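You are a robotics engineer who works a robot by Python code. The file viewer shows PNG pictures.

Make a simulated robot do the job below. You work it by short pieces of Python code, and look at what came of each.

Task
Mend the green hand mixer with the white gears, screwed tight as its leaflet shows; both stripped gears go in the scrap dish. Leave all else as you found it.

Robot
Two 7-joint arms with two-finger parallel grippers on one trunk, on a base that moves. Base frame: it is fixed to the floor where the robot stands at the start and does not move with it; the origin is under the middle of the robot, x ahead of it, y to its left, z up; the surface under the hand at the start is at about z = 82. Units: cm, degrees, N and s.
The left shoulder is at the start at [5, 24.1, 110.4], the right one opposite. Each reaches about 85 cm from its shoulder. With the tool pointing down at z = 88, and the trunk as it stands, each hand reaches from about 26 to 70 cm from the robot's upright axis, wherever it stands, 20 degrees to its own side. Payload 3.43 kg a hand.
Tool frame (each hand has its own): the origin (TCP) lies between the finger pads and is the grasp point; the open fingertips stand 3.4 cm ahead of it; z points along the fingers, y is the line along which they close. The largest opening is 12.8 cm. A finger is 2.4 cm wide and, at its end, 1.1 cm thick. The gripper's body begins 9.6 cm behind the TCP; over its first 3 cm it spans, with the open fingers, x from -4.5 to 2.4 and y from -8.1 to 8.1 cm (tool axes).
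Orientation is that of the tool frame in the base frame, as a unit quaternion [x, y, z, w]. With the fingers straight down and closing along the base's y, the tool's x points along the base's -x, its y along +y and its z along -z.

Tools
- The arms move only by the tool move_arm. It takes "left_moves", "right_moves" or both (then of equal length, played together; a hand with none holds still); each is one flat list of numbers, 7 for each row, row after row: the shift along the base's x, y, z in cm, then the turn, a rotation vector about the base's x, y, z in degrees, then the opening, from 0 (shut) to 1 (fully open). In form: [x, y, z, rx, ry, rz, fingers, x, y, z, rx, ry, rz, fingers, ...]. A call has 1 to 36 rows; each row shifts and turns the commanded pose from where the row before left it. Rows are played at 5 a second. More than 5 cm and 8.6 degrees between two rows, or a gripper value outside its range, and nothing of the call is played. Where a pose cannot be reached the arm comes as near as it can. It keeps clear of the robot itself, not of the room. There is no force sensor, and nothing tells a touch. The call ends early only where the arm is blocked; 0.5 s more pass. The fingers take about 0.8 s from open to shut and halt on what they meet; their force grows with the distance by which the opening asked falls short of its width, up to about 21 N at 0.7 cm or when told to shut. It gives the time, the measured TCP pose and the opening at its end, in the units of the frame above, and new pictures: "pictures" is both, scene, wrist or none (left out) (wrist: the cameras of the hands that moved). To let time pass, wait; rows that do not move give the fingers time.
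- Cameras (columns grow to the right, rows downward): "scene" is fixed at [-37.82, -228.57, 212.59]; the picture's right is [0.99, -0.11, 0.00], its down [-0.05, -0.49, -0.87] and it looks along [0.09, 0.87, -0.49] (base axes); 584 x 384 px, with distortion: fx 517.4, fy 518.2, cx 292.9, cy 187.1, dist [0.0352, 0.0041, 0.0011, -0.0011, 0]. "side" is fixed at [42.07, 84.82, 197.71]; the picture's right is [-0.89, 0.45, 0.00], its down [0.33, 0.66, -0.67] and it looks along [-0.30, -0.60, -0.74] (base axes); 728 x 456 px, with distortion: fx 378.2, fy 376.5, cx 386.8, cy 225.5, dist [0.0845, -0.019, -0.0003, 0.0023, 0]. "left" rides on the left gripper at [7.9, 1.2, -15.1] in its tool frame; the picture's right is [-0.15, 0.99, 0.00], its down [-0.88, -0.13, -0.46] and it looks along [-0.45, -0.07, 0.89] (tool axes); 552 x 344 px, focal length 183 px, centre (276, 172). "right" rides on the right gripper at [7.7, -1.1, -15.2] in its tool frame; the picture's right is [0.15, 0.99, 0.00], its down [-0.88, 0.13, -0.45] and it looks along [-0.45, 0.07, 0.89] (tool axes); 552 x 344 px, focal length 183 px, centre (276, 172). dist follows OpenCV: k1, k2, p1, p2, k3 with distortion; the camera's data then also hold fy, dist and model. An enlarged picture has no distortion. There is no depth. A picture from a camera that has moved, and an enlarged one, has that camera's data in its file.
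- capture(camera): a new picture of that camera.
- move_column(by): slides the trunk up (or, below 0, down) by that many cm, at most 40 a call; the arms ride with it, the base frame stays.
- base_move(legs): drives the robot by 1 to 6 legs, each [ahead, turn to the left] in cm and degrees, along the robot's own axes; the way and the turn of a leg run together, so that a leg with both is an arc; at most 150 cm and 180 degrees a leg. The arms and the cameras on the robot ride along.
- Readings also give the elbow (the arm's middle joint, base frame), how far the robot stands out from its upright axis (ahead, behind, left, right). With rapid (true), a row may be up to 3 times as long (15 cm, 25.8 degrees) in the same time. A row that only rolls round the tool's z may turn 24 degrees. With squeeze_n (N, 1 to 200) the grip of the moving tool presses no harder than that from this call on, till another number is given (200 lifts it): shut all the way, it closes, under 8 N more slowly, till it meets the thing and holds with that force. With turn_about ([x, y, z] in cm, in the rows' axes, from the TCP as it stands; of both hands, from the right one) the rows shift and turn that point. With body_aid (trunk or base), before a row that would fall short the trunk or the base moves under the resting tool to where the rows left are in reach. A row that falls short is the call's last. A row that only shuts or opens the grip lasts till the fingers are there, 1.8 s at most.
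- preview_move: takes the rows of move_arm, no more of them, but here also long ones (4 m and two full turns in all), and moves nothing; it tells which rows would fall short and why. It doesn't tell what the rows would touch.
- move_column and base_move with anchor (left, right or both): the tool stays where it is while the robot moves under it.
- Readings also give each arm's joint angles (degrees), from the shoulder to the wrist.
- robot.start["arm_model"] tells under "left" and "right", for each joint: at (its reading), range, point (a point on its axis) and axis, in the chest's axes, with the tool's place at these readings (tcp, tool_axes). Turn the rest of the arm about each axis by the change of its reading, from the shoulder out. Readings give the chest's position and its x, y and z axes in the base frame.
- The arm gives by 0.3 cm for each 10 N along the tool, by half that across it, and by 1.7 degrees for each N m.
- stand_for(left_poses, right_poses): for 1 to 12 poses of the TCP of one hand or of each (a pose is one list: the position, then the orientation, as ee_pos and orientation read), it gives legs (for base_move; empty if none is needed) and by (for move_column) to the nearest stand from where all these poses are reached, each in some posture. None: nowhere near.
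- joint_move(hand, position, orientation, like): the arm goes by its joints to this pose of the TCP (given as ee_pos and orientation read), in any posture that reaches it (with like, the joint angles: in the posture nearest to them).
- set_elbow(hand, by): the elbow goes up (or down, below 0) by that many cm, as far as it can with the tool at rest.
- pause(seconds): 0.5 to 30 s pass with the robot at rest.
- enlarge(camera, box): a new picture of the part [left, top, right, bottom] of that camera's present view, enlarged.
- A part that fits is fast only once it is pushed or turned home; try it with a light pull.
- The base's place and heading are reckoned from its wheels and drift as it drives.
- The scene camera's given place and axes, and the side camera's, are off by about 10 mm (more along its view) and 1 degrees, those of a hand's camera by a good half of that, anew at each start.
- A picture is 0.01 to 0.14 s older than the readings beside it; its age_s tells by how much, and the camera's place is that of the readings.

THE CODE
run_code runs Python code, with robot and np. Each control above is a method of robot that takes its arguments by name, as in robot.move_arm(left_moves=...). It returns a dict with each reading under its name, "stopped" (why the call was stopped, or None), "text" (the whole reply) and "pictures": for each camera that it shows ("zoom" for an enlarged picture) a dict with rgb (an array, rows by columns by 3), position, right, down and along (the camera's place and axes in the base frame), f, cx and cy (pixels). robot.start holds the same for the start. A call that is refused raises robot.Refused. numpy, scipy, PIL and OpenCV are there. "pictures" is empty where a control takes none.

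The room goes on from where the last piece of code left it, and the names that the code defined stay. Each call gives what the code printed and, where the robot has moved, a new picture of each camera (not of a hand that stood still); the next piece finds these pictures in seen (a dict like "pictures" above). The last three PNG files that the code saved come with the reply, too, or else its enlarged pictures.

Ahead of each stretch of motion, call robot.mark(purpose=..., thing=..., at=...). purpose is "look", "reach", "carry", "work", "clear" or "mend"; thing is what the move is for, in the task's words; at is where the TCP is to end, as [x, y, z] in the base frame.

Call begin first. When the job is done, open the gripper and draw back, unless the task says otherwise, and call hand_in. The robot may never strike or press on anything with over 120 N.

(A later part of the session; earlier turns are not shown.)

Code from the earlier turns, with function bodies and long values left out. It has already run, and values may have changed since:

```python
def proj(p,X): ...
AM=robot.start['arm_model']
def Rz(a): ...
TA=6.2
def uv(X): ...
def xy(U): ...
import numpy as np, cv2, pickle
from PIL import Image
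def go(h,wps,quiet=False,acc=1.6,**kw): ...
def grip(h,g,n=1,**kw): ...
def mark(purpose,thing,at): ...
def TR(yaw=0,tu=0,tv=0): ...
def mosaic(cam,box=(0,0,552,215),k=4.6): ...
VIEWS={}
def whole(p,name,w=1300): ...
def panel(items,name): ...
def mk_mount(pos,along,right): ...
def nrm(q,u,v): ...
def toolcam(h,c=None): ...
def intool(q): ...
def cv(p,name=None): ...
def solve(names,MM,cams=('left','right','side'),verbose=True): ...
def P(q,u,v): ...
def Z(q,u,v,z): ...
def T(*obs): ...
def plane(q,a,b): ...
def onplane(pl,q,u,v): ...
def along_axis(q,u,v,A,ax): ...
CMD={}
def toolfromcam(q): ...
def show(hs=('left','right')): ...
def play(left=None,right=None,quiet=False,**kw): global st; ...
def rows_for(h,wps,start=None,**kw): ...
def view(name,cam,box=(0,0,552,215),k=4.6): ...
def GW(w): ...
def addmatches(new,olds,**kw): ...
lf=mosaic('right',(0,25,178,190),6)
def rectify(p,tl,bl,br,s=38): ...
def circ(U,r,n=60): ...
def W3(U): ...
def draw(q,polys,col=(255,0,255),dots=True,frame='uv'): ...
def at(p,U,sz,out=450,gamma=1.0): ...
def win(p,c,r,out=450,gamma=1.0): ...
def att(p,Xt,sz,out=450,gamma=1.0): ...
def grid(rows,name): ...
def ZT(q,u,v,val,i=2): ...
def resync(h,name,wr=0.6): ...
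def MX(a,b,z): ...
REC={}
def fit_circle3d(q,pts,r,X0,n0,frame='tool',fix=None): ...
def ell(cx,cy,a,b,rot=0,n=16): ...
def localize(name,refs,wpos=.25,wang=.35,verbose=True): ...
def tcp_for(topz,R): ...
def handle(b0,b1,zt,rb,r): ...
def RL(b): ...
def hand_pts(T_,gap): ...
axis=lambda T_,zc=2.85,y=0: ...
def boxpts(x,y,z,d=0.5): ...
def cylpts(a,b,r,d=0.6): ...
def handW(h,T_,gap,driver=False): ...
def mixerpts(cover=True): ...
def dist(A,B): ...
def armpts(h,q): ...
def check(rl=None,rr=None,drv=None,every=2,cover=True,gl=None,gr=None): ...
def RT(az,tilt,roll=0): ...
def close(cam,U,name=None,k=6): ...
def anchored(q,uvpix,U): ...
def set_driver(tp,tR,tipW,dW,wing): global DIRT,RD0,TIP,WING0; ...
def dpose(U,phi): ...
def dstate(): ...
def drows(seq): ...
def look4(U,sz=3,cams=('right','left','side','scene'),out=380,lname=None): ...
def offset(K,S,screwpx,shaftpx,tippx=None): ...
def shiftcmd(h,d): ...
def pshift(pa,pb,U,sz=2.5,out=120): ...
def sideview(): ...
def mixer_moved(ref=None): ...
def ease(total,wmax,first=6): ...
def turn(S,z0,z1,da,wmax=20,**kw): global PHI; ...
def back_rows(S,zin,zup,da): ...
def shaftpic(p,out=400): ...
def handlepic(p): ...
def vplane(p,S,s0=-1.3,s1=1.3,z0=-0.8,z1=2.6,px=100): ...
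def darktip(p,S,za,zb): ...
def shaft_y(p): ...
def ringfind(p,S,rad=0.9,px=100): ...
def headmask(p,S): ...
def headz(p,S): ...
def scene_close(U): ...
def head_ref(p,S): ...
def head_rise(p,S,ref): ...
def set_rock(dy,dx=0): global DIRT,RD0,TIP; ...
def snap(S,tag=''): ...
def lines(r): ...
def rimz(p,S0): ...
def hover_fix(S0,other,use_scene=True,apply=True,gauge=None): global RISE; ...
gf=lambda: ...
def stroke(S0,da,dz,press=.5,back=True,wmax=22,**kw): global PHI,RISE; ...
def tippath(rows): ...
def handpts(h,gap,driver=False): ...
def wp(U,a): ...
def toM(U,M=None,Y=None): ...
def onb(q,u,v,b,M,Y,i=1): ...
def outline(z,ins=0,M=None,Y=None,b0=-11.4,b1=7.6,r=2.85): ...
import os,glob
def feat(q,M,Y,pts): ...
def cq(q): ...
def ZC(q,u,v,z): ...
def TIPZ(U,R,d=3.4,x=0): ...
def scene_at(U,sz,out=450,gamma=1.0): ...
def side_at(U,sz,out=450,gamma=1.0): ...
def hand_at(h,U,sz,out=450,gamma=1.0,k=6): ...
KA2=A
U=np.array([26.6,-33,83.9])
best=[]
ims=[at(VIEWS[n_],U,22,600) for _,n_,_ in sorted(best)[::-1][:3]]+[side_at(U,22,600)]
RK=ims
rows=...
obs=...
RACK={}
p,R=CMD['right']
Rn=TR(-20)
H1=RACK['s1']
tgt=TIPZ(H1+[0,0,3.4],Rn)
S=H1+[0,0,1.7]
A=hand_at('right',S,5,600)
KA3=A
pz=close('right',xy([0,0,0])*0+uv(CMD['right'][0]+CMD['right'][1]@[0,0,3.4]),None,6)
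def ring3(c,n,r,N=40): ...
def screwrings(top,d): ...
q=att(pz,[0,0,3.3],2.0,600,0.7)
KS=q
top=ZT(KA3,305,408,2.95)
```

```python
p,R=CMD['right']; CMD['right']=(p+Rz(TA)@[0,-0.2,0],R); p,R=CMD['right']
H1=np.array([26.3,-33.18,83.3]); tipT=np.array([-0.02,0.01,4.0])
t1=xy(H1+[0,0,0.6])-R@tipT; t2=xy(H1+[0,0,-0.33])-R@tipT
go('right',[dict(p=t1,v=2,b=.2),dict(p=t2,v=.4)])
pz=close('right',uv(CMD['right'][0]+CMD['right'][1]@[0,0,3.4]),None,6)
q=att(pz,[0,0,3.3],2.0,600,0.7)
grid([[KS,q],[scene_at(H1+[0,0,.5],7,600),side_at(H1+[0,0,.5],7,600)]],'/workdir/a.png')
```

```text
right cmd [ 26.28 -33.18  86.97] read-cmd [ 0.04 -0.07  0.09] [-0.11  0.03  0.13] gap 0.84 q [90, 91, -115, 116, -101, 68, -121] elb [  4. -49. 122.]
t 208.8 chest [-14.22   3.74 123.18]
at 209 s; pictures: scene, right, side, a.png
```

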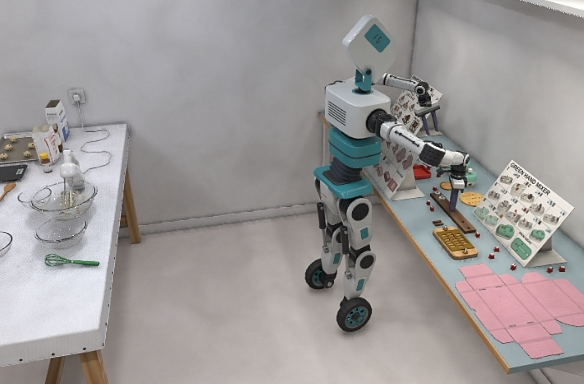

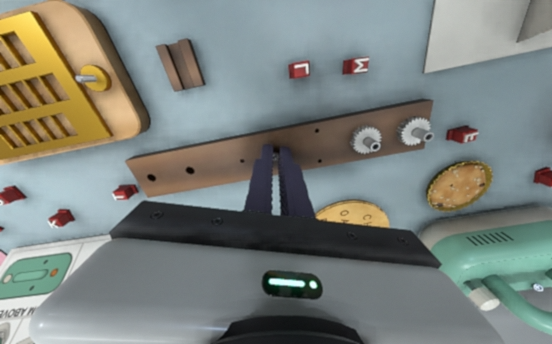

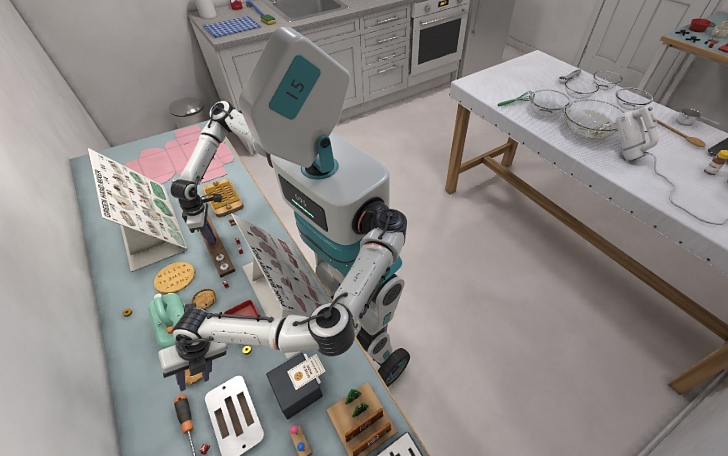

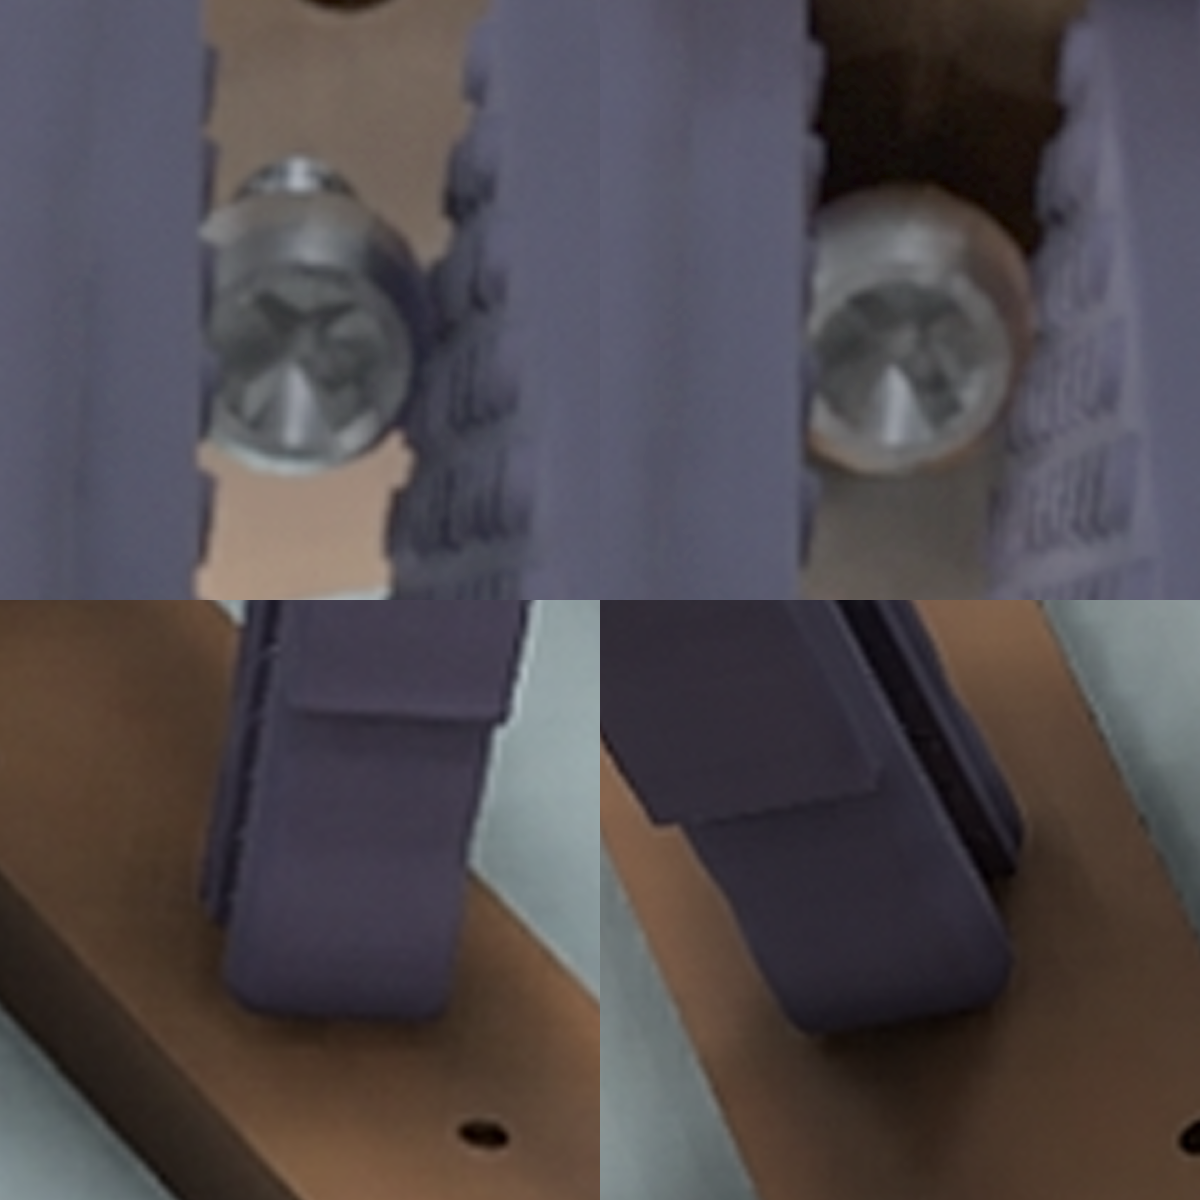

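```python
mark('clear','near screw in the rack',CMD['right'][0]+[0,0,3])
grip('right',GW(2.0),squeeze_n=200,quiet=True)
M0=np.array([46.44,-2.88,89.2]); MY=0.8
p,R=CMD['right']; Rn=TR(MY-180); tgt=TIPZ(MX(2.75,0,90.9),Rn)
rows=rows_for('right',[dict(p=p+[0,0,4],b=2),dict(p=xy([37,-19,99]),R=TR(-100),b=6,w=8.4),dict(p=tgt+[0,0,5.2],R=Rn,b=1.0,w=8.4),dict(p=tgt,v=2.5)])
print(len(rows)); check(rr=rows,every=3)
grid([[hand_at('right',H1+[0,0,.3],3,500),scene_at(H1+[0,0,.5],7,500)]],'/workdir/a.png')
```

```text
24
0 L [ 42.  25. 100.] R [ 26. -33.  88.] L-R 43.6 leaflets 15.1 8.8 mixer 21.8 21.6 q7 133 -122
3 L [ 42.  25. 100.] R [ 28. -30.  93.] L-R 40.0 leaflets 15.1 7.7 mixer 21.8 19.2 q7 133 -102
6 L [ 42.  25. 100.] R [ 32. -26.  95.] L-R 32.2 leaflets 15.1 7.1 mixer 21.8 14.7 q7 133 -72
9 L [ 42.  25. 100.] R [ 35. -21.  98.] L-R 26.0 leaflets 15.1 12.3 mixer 21.8 11.7 q7 133 -43
12 L [ 42.  25. 100.] R [ 39. -17.  99.] L-R 21.0 leaflets 15.1 15.1 mixer 21.8 7.2 q7 133 -17
15 L [ 42.  25. 100.] R [ 42. -12.  99.] L-R 20.0 leaflets 15.1 15.5 mixer 21.8 3.4 q7 133 8
18 L [ 42.  25. 100.] R [46. -7. 99.] L-R 17.5 leaflets 15.1 13.6 mixer 21.8 1.3 q7 133 29
21 L [ 42.  25. 100.] R [49. -3. 98.] L-R 15.2 leaflets 15.1 11.5 mixer 21.8 0.8 q7 133 44
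23 L [ 42.  25. 100.] R [49. -3. 94.] L-R 16.3 leaflets 15.1 10.4 mixer 21.8 0.5 q7 133 44
at 210 s; pictures: scene, right, side, a.png
```

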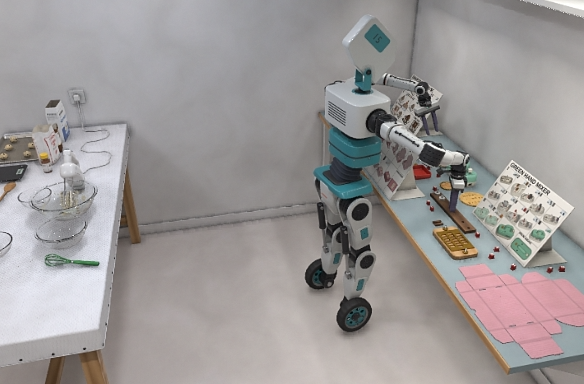

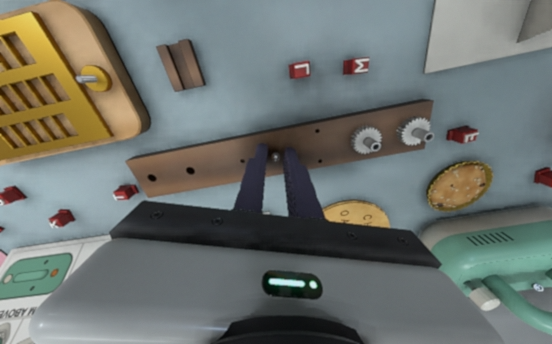

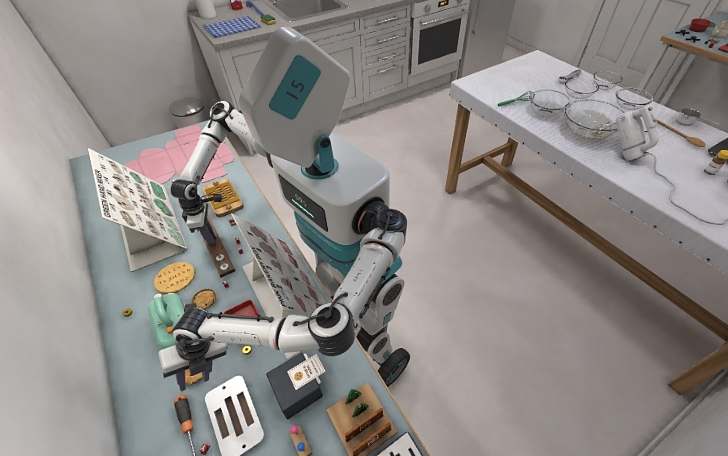

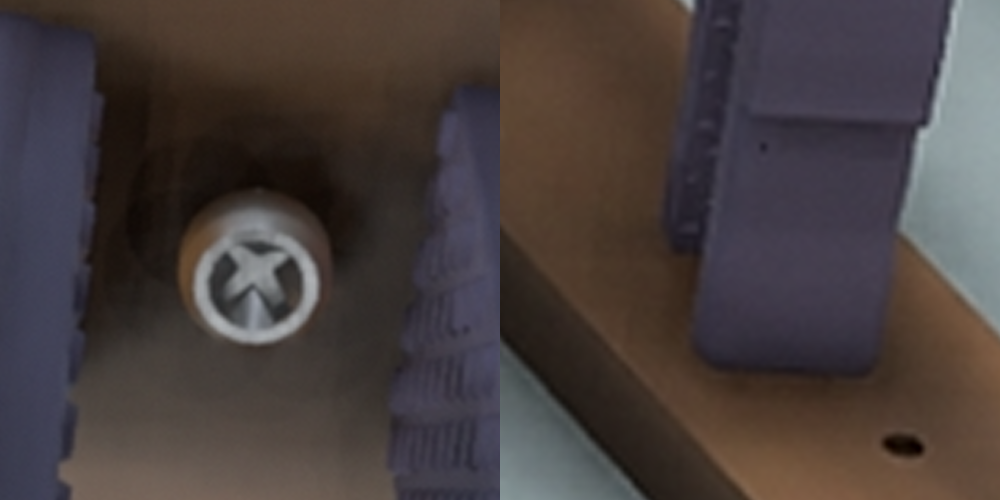

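```python
mark('reach','far screw of the green mixer',TIPZ(MX(2.75,0,89.0),Rn))
play(right=rows)
S=MX(2.7,0,89.2)
A=hand_at('right',S,4,600); KA=A; B=side_at(S+[0,0,.5],6,600); C=scene_at(S+[0,0,.5],7,600)
grid([[A,C],[B,side_at(H1+[0,0,.3],4,600)]],'/workdir/a.png'); KB=B;KC=C
v1=view('c3r','right',box=(130,20,430,260),k=4.6); whole(v1,'/workdir/b.png',1100)
```

```text
right cmd [49.19 -2.84 94.3 ] read-cmd [-0.21  0.21 -0.01] [-0.21  0.47 -0.  ] gap 2.0 q [93, 21, -108, 54, -78, 78, 43] elb [ 27. -22. 124.]
t 215.0 chest [-14.11   3.71 123.23]
at 215 s; pictures: scene, right, side, a.png, b.png
```

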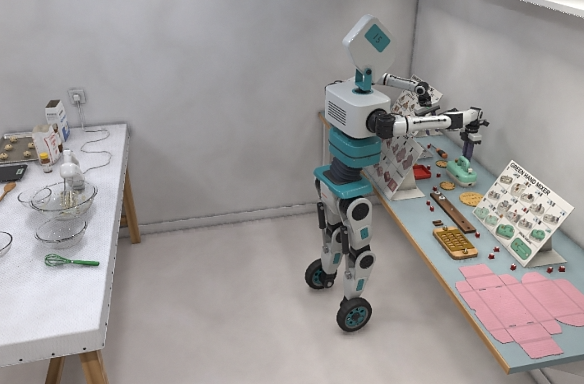

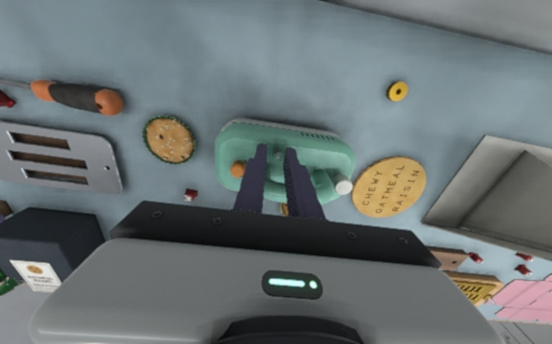

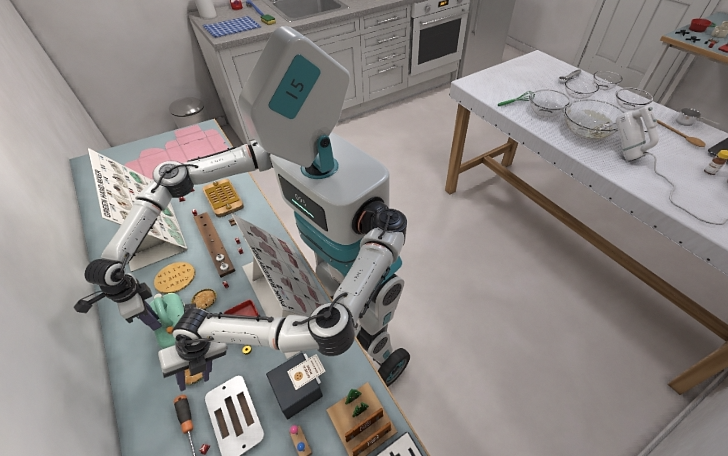

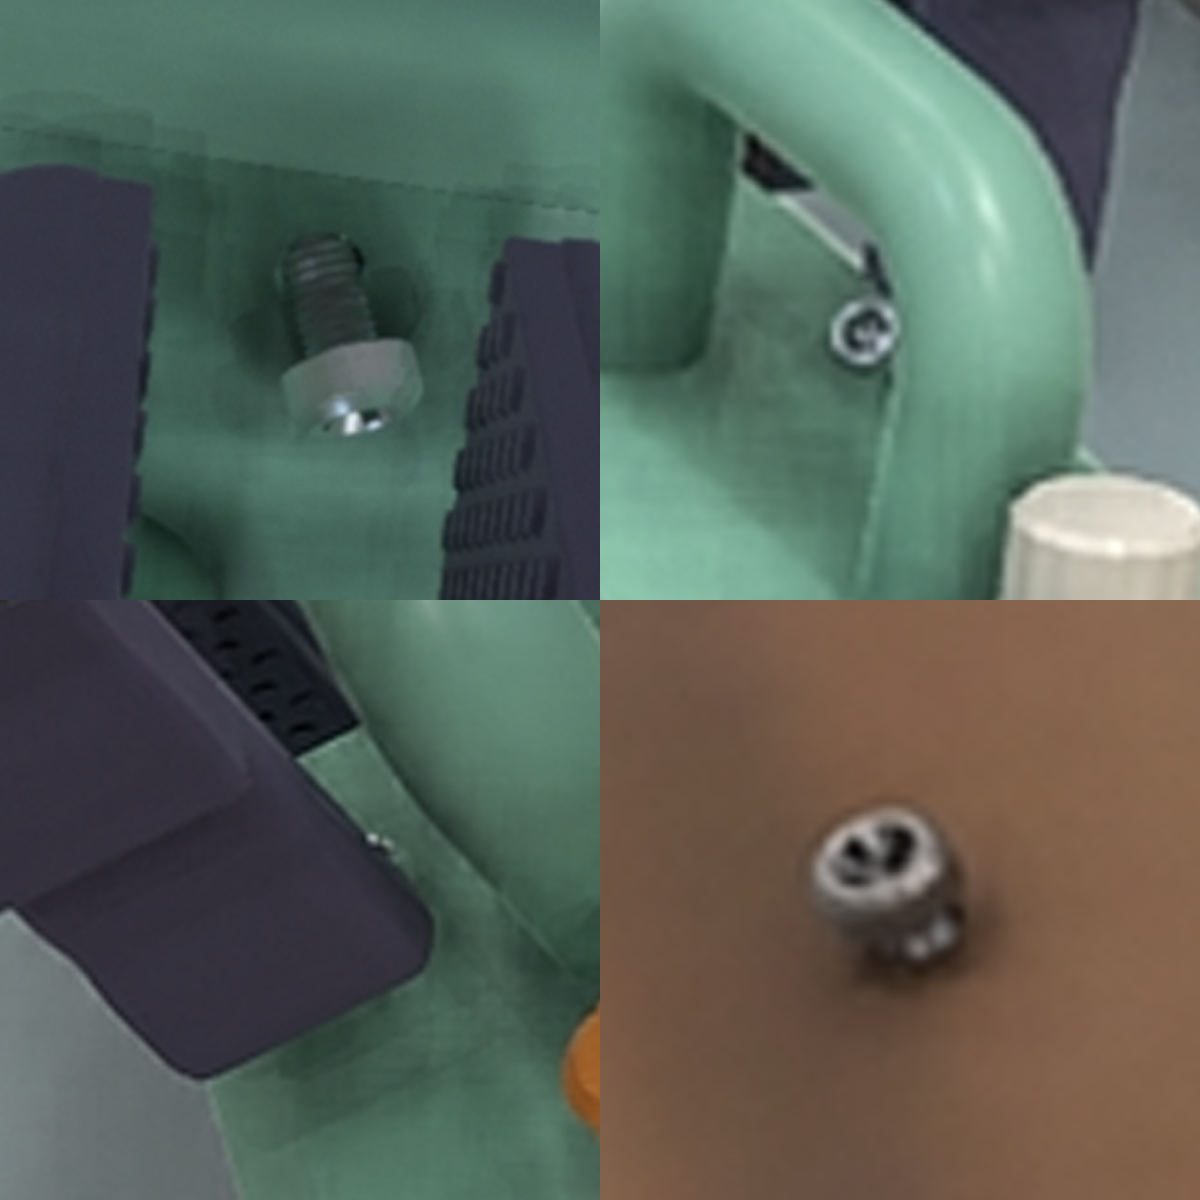

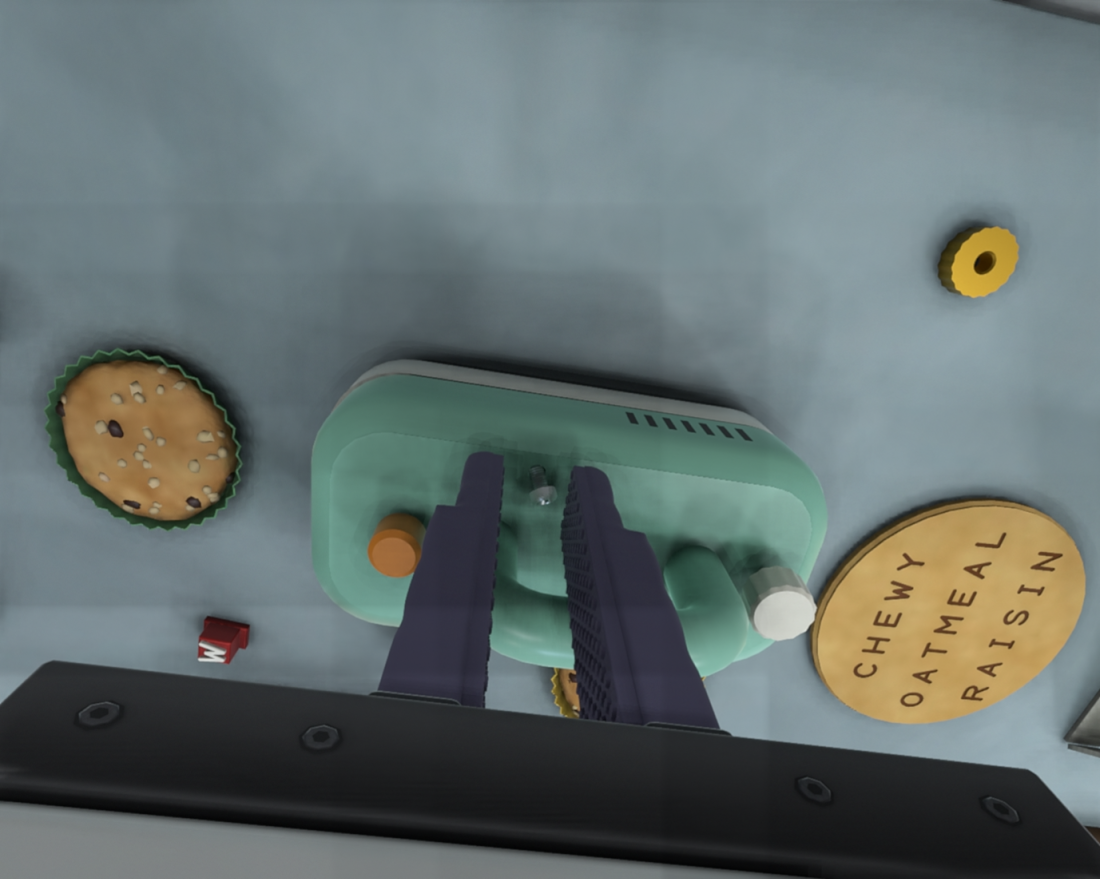

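```python
ho=ZC(KA,321,266,88.82); hd=ZC(KA,352,388,89.27); print(ho,hd,toM(ho),toM(hd))
p,R=CMD['right']; c_=np.r_[ho[0]-0.22,ho[1]-0.05,89.0]
tgt=TIPZ(c_,R); print(uv(tgt)-uv(p))
go('right',[dict(p=tgt,v=1.0)],quiet=True)
A0=hand_at('right',ho+[-.2,0,.3],4,600)
grip('right',0,squeeze_n=5)
A=hand_at('right',ho+[-.2,0,.3],4,600); KA2=A
grid([[A0,A],[scene_at(ho+[0,0,.5],7,600),side_at(ho+[0,0,.5],7,600)]],'/workdir/a.png')
```

```text
[49.26 -2.97 88.82] [48.6  -3.29 89.27] [ 2.82 -0.13 88.82] [ 2.16 -0.44 89.27]
[-0.15 -0.18 -1.9 ]
right cmd [49.04 -3.02 92.4 ] read-cmd [-0.04  0.13  0.12] [-0.    0.   -0.23] gap 0.87 q [91, 22, -109, 55, -78, 76, 43] elb [ 27. -22. 123.]
t 217.2 chest [-14.29   3.7  123.23]
at 217 s; pictures: scene, right, side, a.png
```

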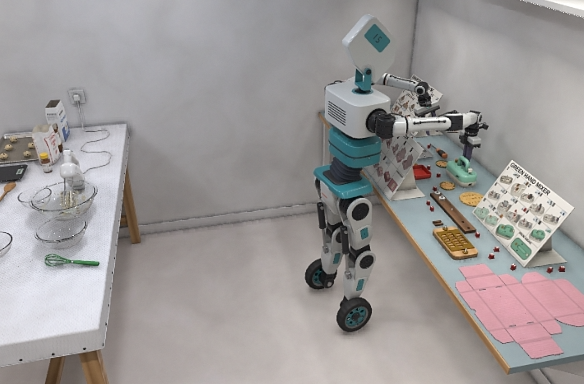

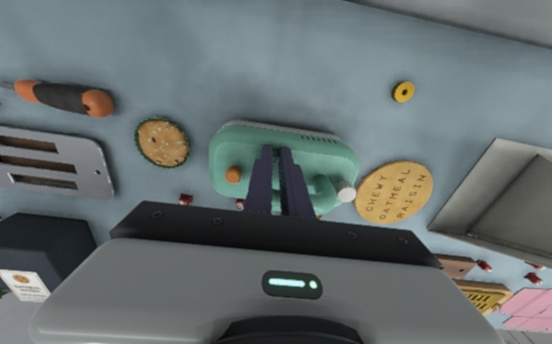

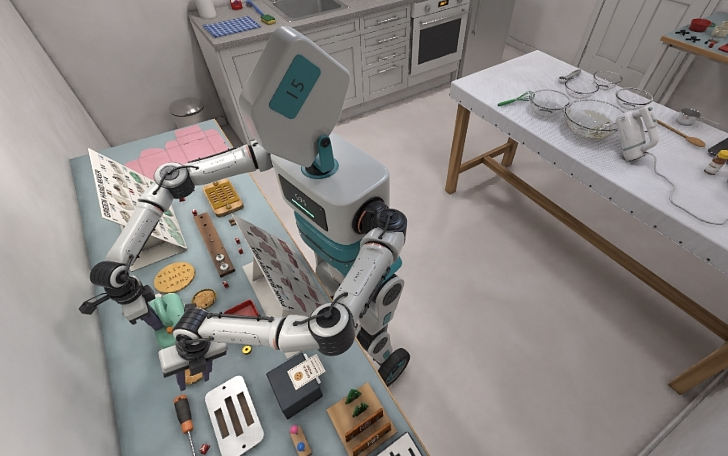

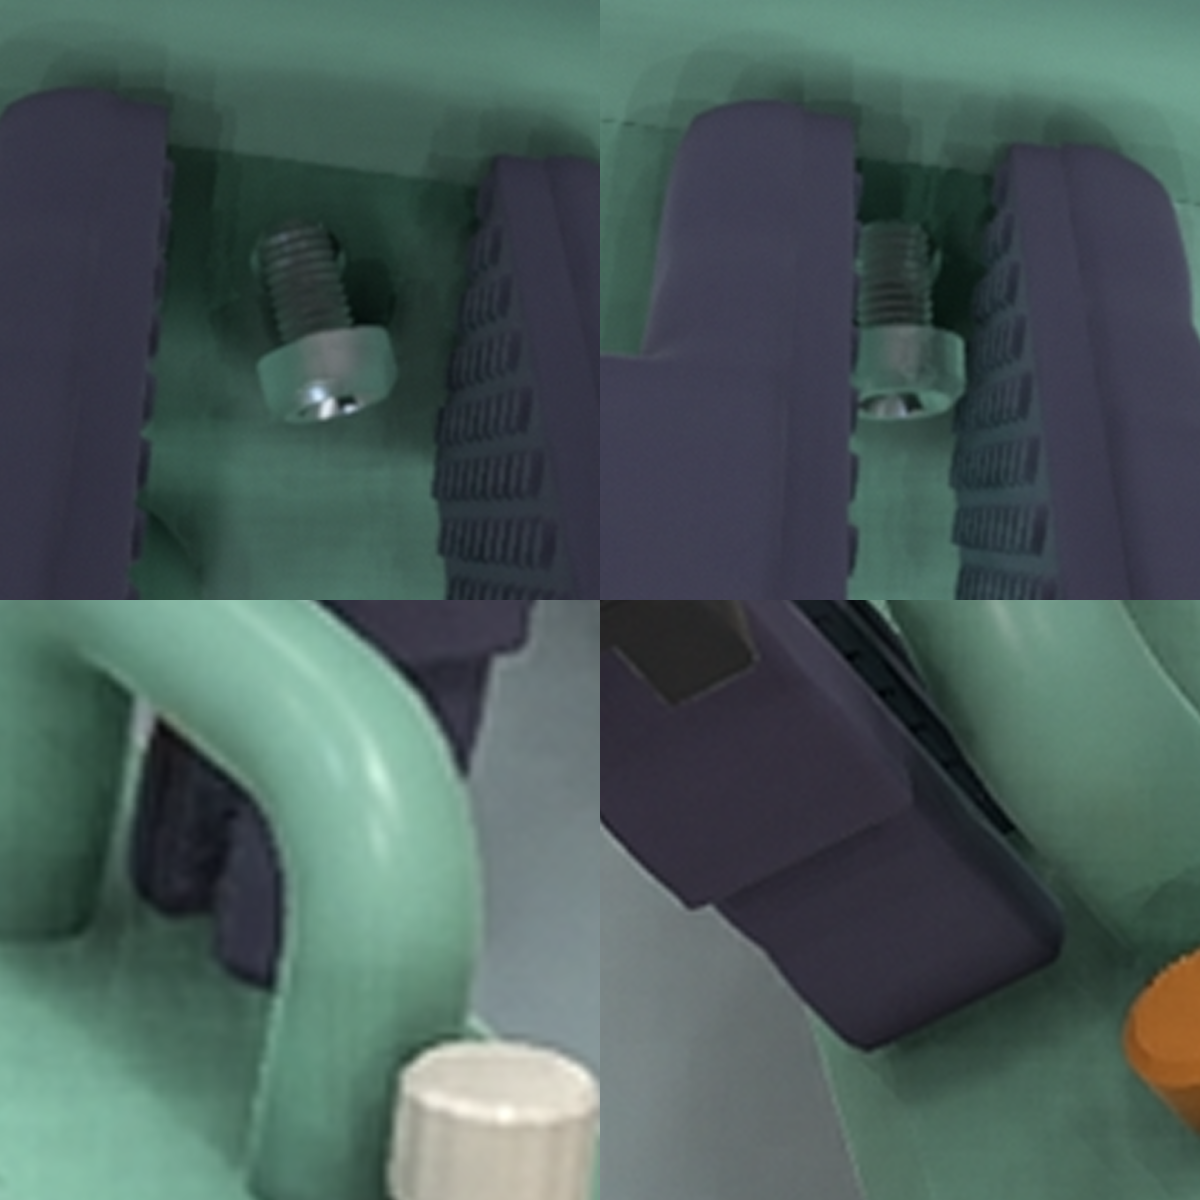

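```python
holeT=ZT(KA2,299,266,3.58); print(holeT)
pz=close('right',uv(CMD['right'][0]+CMD['right'][1]@[0,0,3.4]),None,6); KS=att(pz,[0,0,3.3],2.4,600,0.7)
p,R=CMD['right']; H2=np.array([26.28,-37.2,83.3]); Rn=TR(-90)
tgt=xy(H2+[0,0,2.6])-Rn@holeT
mark('carry','far screw to the rack',xy(H2)-Rn@holeT)
rows=rows_for('right',[dict(p=p+[0,0,1.5]+Rz(TA)@[.2,0,0],v=1.2,b=0.6),dict(p=p+Rz(TA)@[.6,-2,7.0],b=1.5),dict(p=xy([38,-20,99]),R=TR(-130),b=6,w=8.4),dict(p=tgt+[0,0,3.5],R=Rn,b=2.5,w=8.4),dict(p=tgt,v=2.5)])
print(len(rows)); check(rr=rows,every=2,gr=.87)
```

```text
[ 0.14 -0.07  3.58]
17
0 L [ 42.  25. 100.] R [49. -3. 93.] L-R 16.8 leaflets 15.1 10.6 mixer 21.8 0.5 q7 132 43
2 L [ 42.  25. 100.] R [50. -5. 98.] L-R 16.7 leaflets 15.1 12.3 mixer 21.8 1.2 q7 132 42
4 L [ 42.  25. 100.] R [46. -9. 99.] L-R 19.6 leaflets 15.1 14.5 mixer 21.8 1.2 q7 132 33
6 L [ 42.  25. 100.] R [ 43. -14.  99.] L-R 23.1 leaflets 15.1 16.0 mixer 21.8 4.1 q7 132 19
8 L [ 42.  25. 100.] R [ 39. -19.  99.] L-R 25.1 leaflets 15.1 12.9 mixer 21.8 8.9 q7 132 3
10 L [ 42.  25. 100.] R [ 35. -25.  97.] L-R 29.1 leaflets 15.1 10.7 mixer 21.8 14.5 q7 132 -15
12 L [ 42.  25. 100.] R [ 31. -31.  95.] L-R 35.4 leaflets 15.1 8.7 mixer 21.8 19.9 q7 132 -37
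14 L [ 42.  25. 100.] R [ 27. -37.  93.] L-R 42.0 leaflets 15.1 10.1 mixer 21.8 25.9 q7 132 -60
16 L [ 42.  25. 100.] R [ 26. -37.  89.] L-R 42.8 leaflets 15.1 8.7 mixer 21.8 26.0 q7 132 -61
at 217 s; pictures: 1050_zoom.png
```

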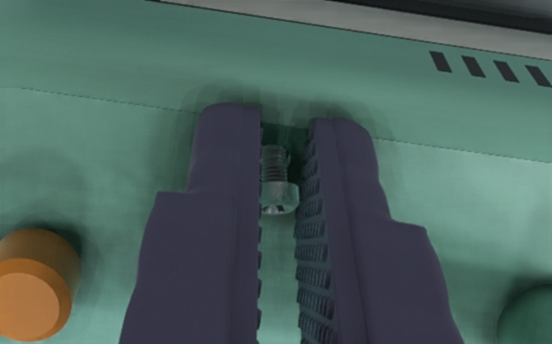

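```python
go('right',[dict(p=p+[0,0,1.5]+Rz(TA)@[.2,0,0],v=1.2,b=0.6),dict(p=p+Rz(TA)@[.6,-2,7.6],b=1.5),dict(p=xy([38,-20,99.5]),R=TR(-130),b=6,w=8.4),dict(p=tgt+[0,0,3.5],R=Rn,b=2.5,w=8.4),dict(p=tgt,v=2.5)])
pz=close('right',uv(CMD['right'][0]+CMD['right'][1]@[0,0,3.4]),None,6); q=att(pz,[0,0,3.3],2.4,600,0.7)
A=hand_at('right',H2+[0,0,1.3],5,600); KA3=A
grid([[KS,q],[A,scene_at(H2+[0,0,1.5],7,600)]],'/workdir/a.png')
```

```text
right cmd [ 26.35 -37.34  89.48] read-cmd [ 0.23  0.03 -0.14] [-0.25 -0.07  0.29] gap 0.86 q [97, 97, -115, 113, -98, 74, -61] elb [  1. -50. 122.]
t 221.0 chest [-14.21   3.76 122.89]
at 221 s; pictures: scene, right, side, a.png
```

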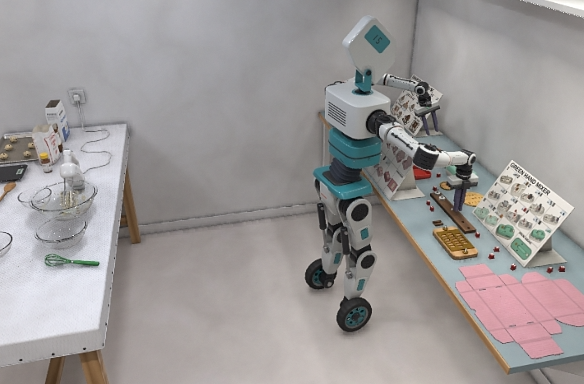

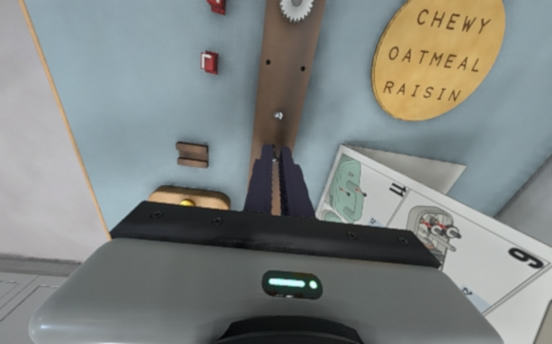

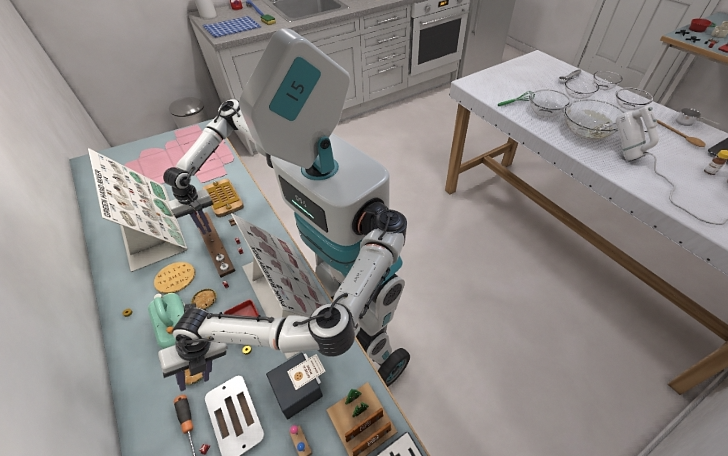

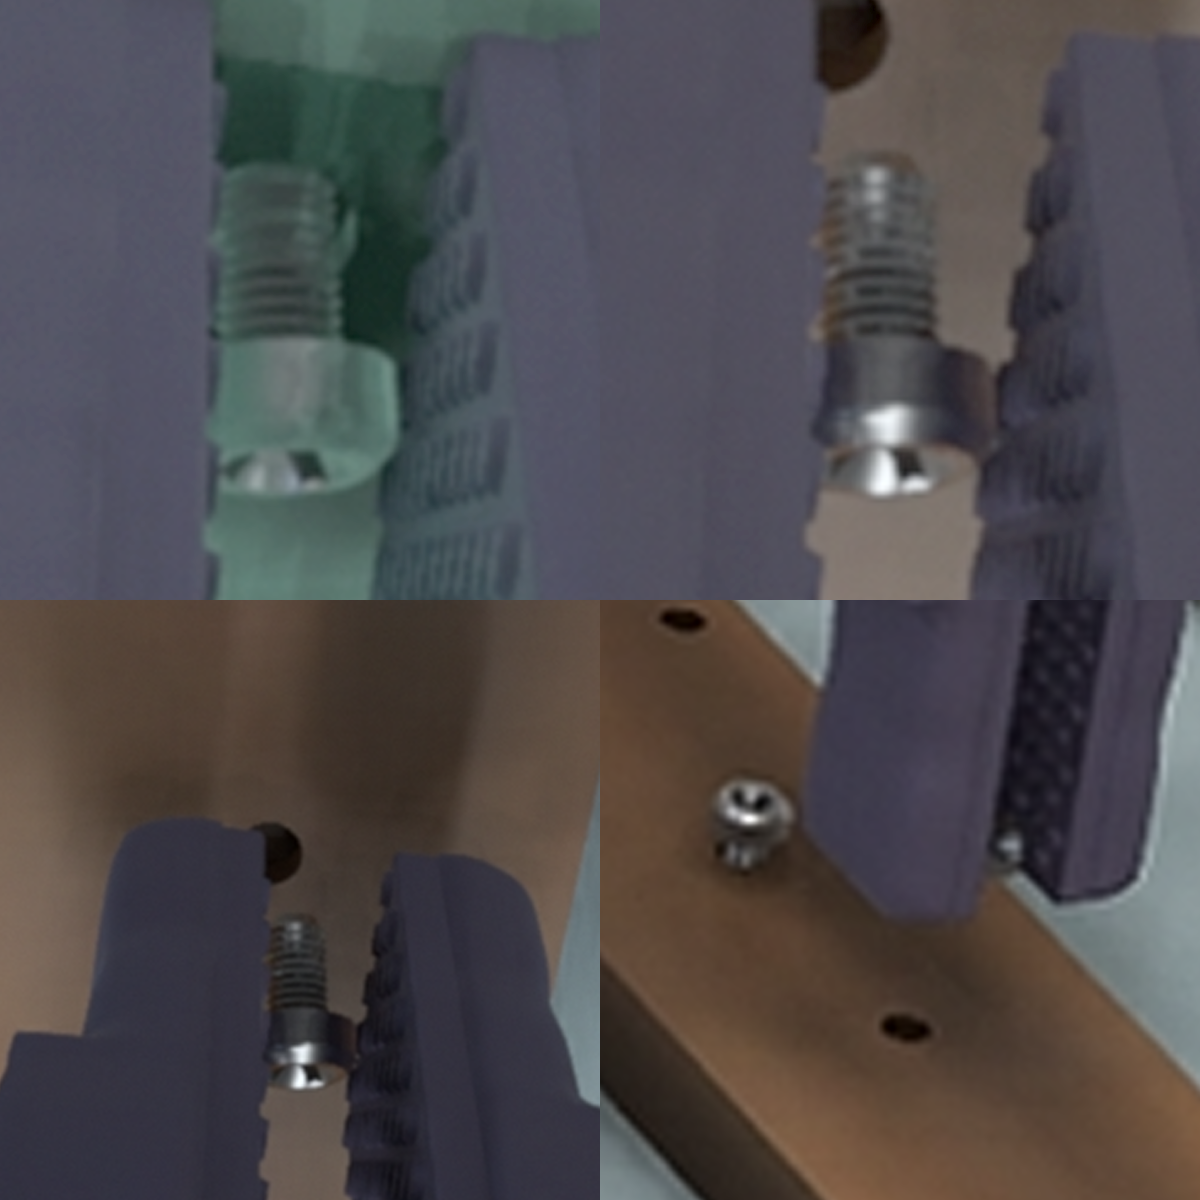

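```python
hc=ZC(KA3,271,253,83.4); print(hc)
p,R=CMD['right']; hT=holeT+[0.02,0.03,0]
t2=xy([hc[0],hc[1],83.38])-R@hT
go('right',[dict(p=t2+[0,0,.7],v=1.5,b=.2),dict(p=t2,v=.4)])
pz=close('right',uv(CMD['right'][0]+CMD['right'][1]@[0,0,3.4]),None,6); q=att(pz,[0,0,3.3],2.4,600,0.7)
grid([[KS,q],[side_at(H2+[0,0,.5],5,600),scene_at(H2+[0,0,.5],7,600)]],'/workdir/a.png')
```

```text
[ 26.04 -37.25  83.4 ]
right cmd [ 26.08 -37.41  86.96] read-cmd [ 0.2  -0.01  0.07] [-0.41 -0.06  0.12] gap 0.87 q [94, 96, -118, 112, -100, 69, -60] elb [  1. -49. 122.]
t 222.1 chest [-14.23   3.76 122.9 ]
at 222 s; pictures: scene, right, side, a.png
```

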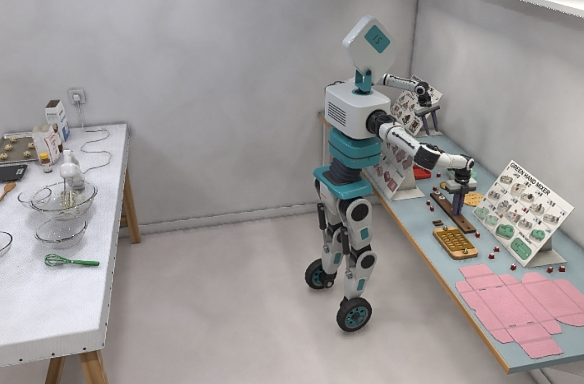

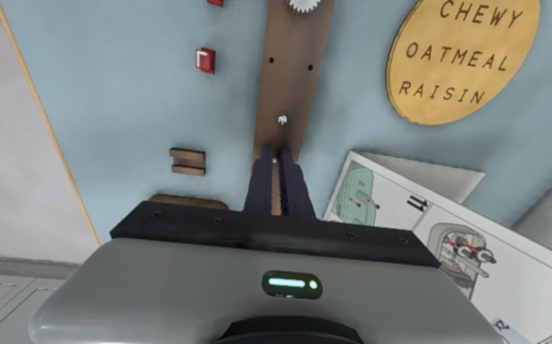

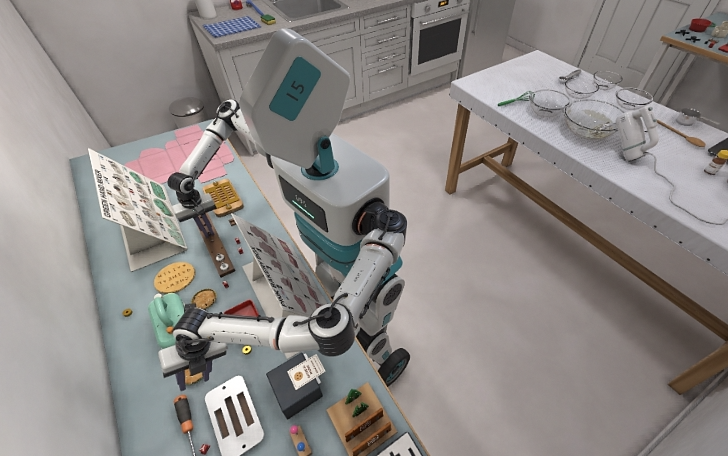

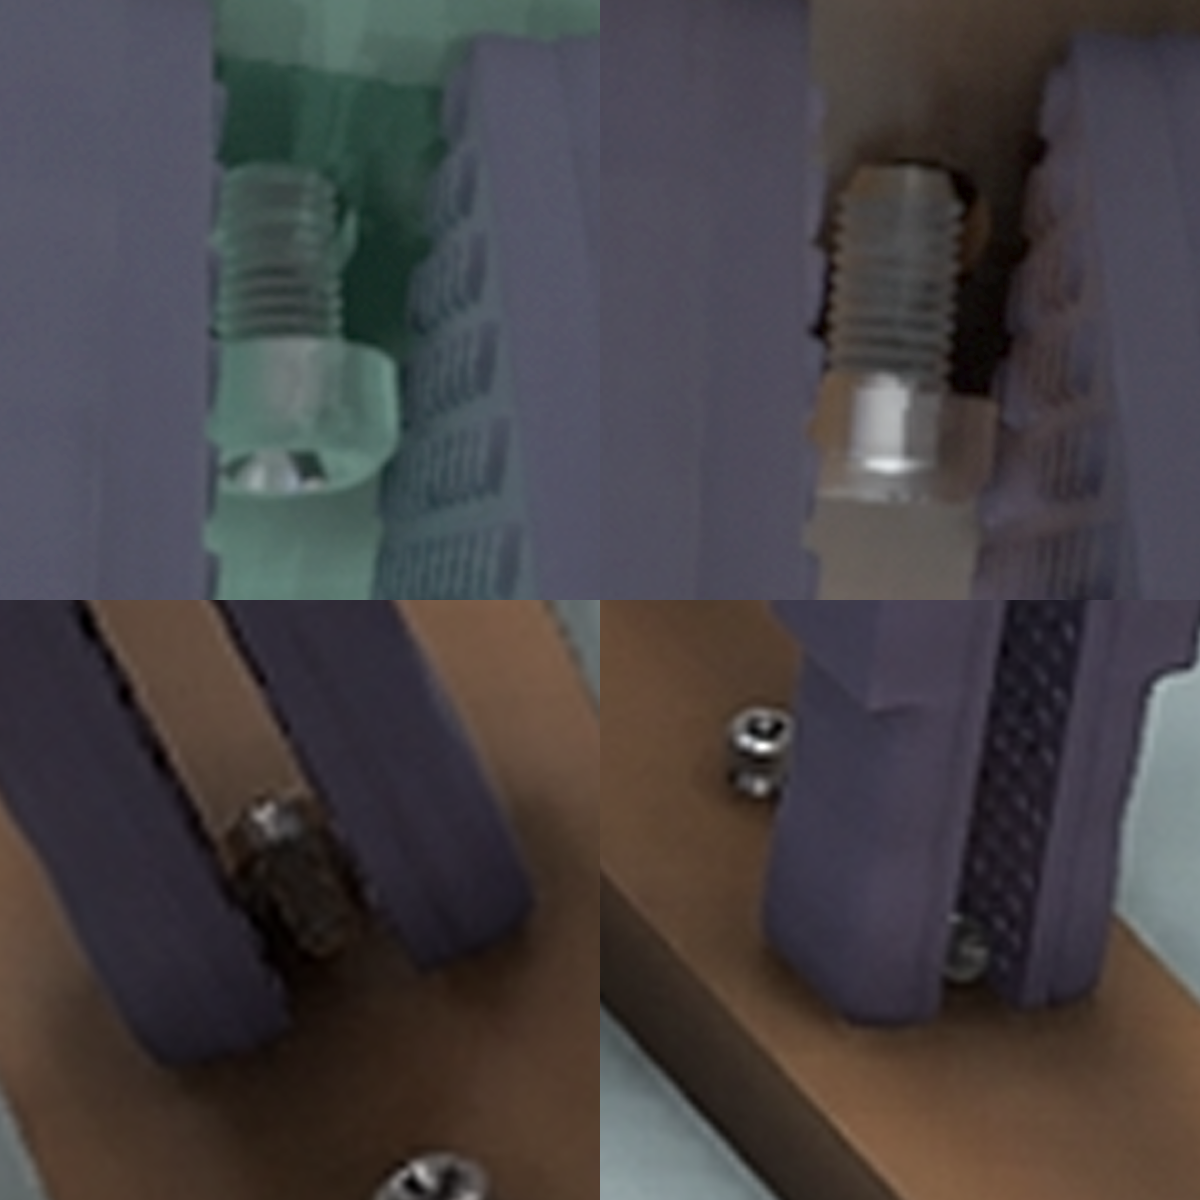

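```python
mark('clear','far screw in the rack',CMD['right'][0]+[0,0,3])
grip('right',GW(2.0),squeeze_n=200,quiet=True)
pz=close('right',uv(CMD['right'][0]+CMD['right'][1]@[0,0,3.4]),None,6); q=att(pz,[0,0,3.3],2.4,600,0.7)
grid([[q,side_at(H2+[0,0,.5],5,600)]],'/workdir/a.png')
print(np.round(AM['left']['range']).tolist(), np.round(AM['right']['range']).tolist())
```

```text
[[-66.0, 170.0], [-23.0, 147.0], [-147.0, 147.0], [2.0, 144.0], [-164.0, 164.0], [-115.0, 115.0], [-172.0, 172.0]] [[-66.0, 170.0], [-23.0, 147.0], [-147.0, 147.0], [2.0, 144.0], [-164.0, 164.0], [-115.0, 115.0], [-172.0, 172.0]]
at 223 s; pictures: scene, right, side, a.png
```

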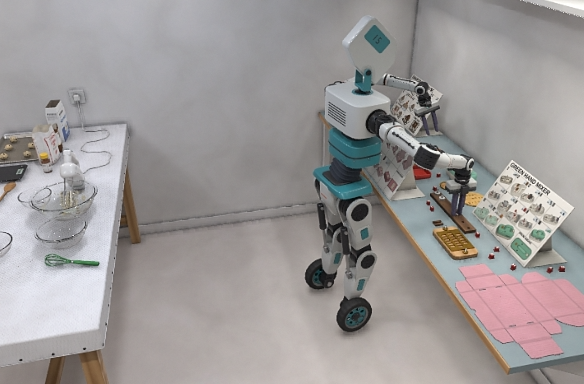

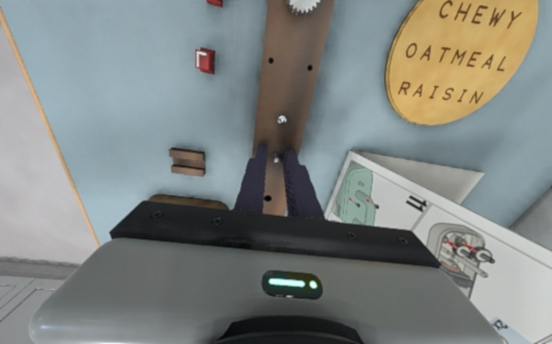

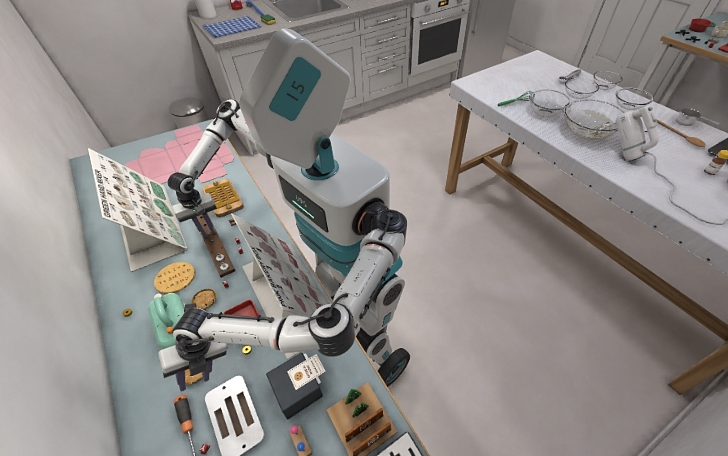

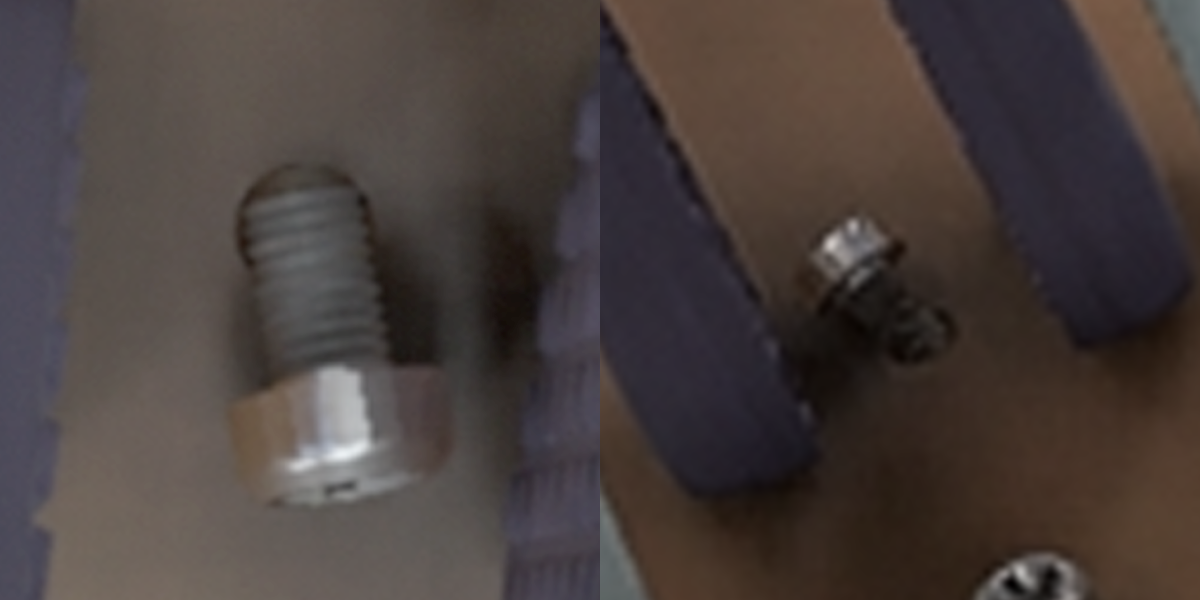

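```python
print(type(REC), type(lf), getattr(REC,'shape',None), getattr(lf,'shape',None))
print(sorted(os.listdir('/workdir'))[:80])
U=np.array([43.5,-56,95.3])
m=mosaic('scene',(470,155,584,275),6); 
whole(m,'/workdir/a.png',1300)
m2=mosaic('right',(325,140,552,320),5); im=np.rot90(m2['rgb'],-1); Image.fromarray(im).resize((int(im.shape[1]*1.1),int(im.shape[0]*1.1))).save('/workdir/b.png')
```

```text
<class 'dict'> <class 'dict'> None None
['a.png', 'b.png', 'c.png', 'lib1.py', 'lib10.py', 'lib11.py', 'lib12.py', 'lib2.py', 'lib3.py', 'lib4.py', 'lib5.py', 'lib6.py', 'lib7.py', 'lib8.py', 'lib9.py', 'pics', 'runs']
at 223 s; pictures: a.png, b.png
```

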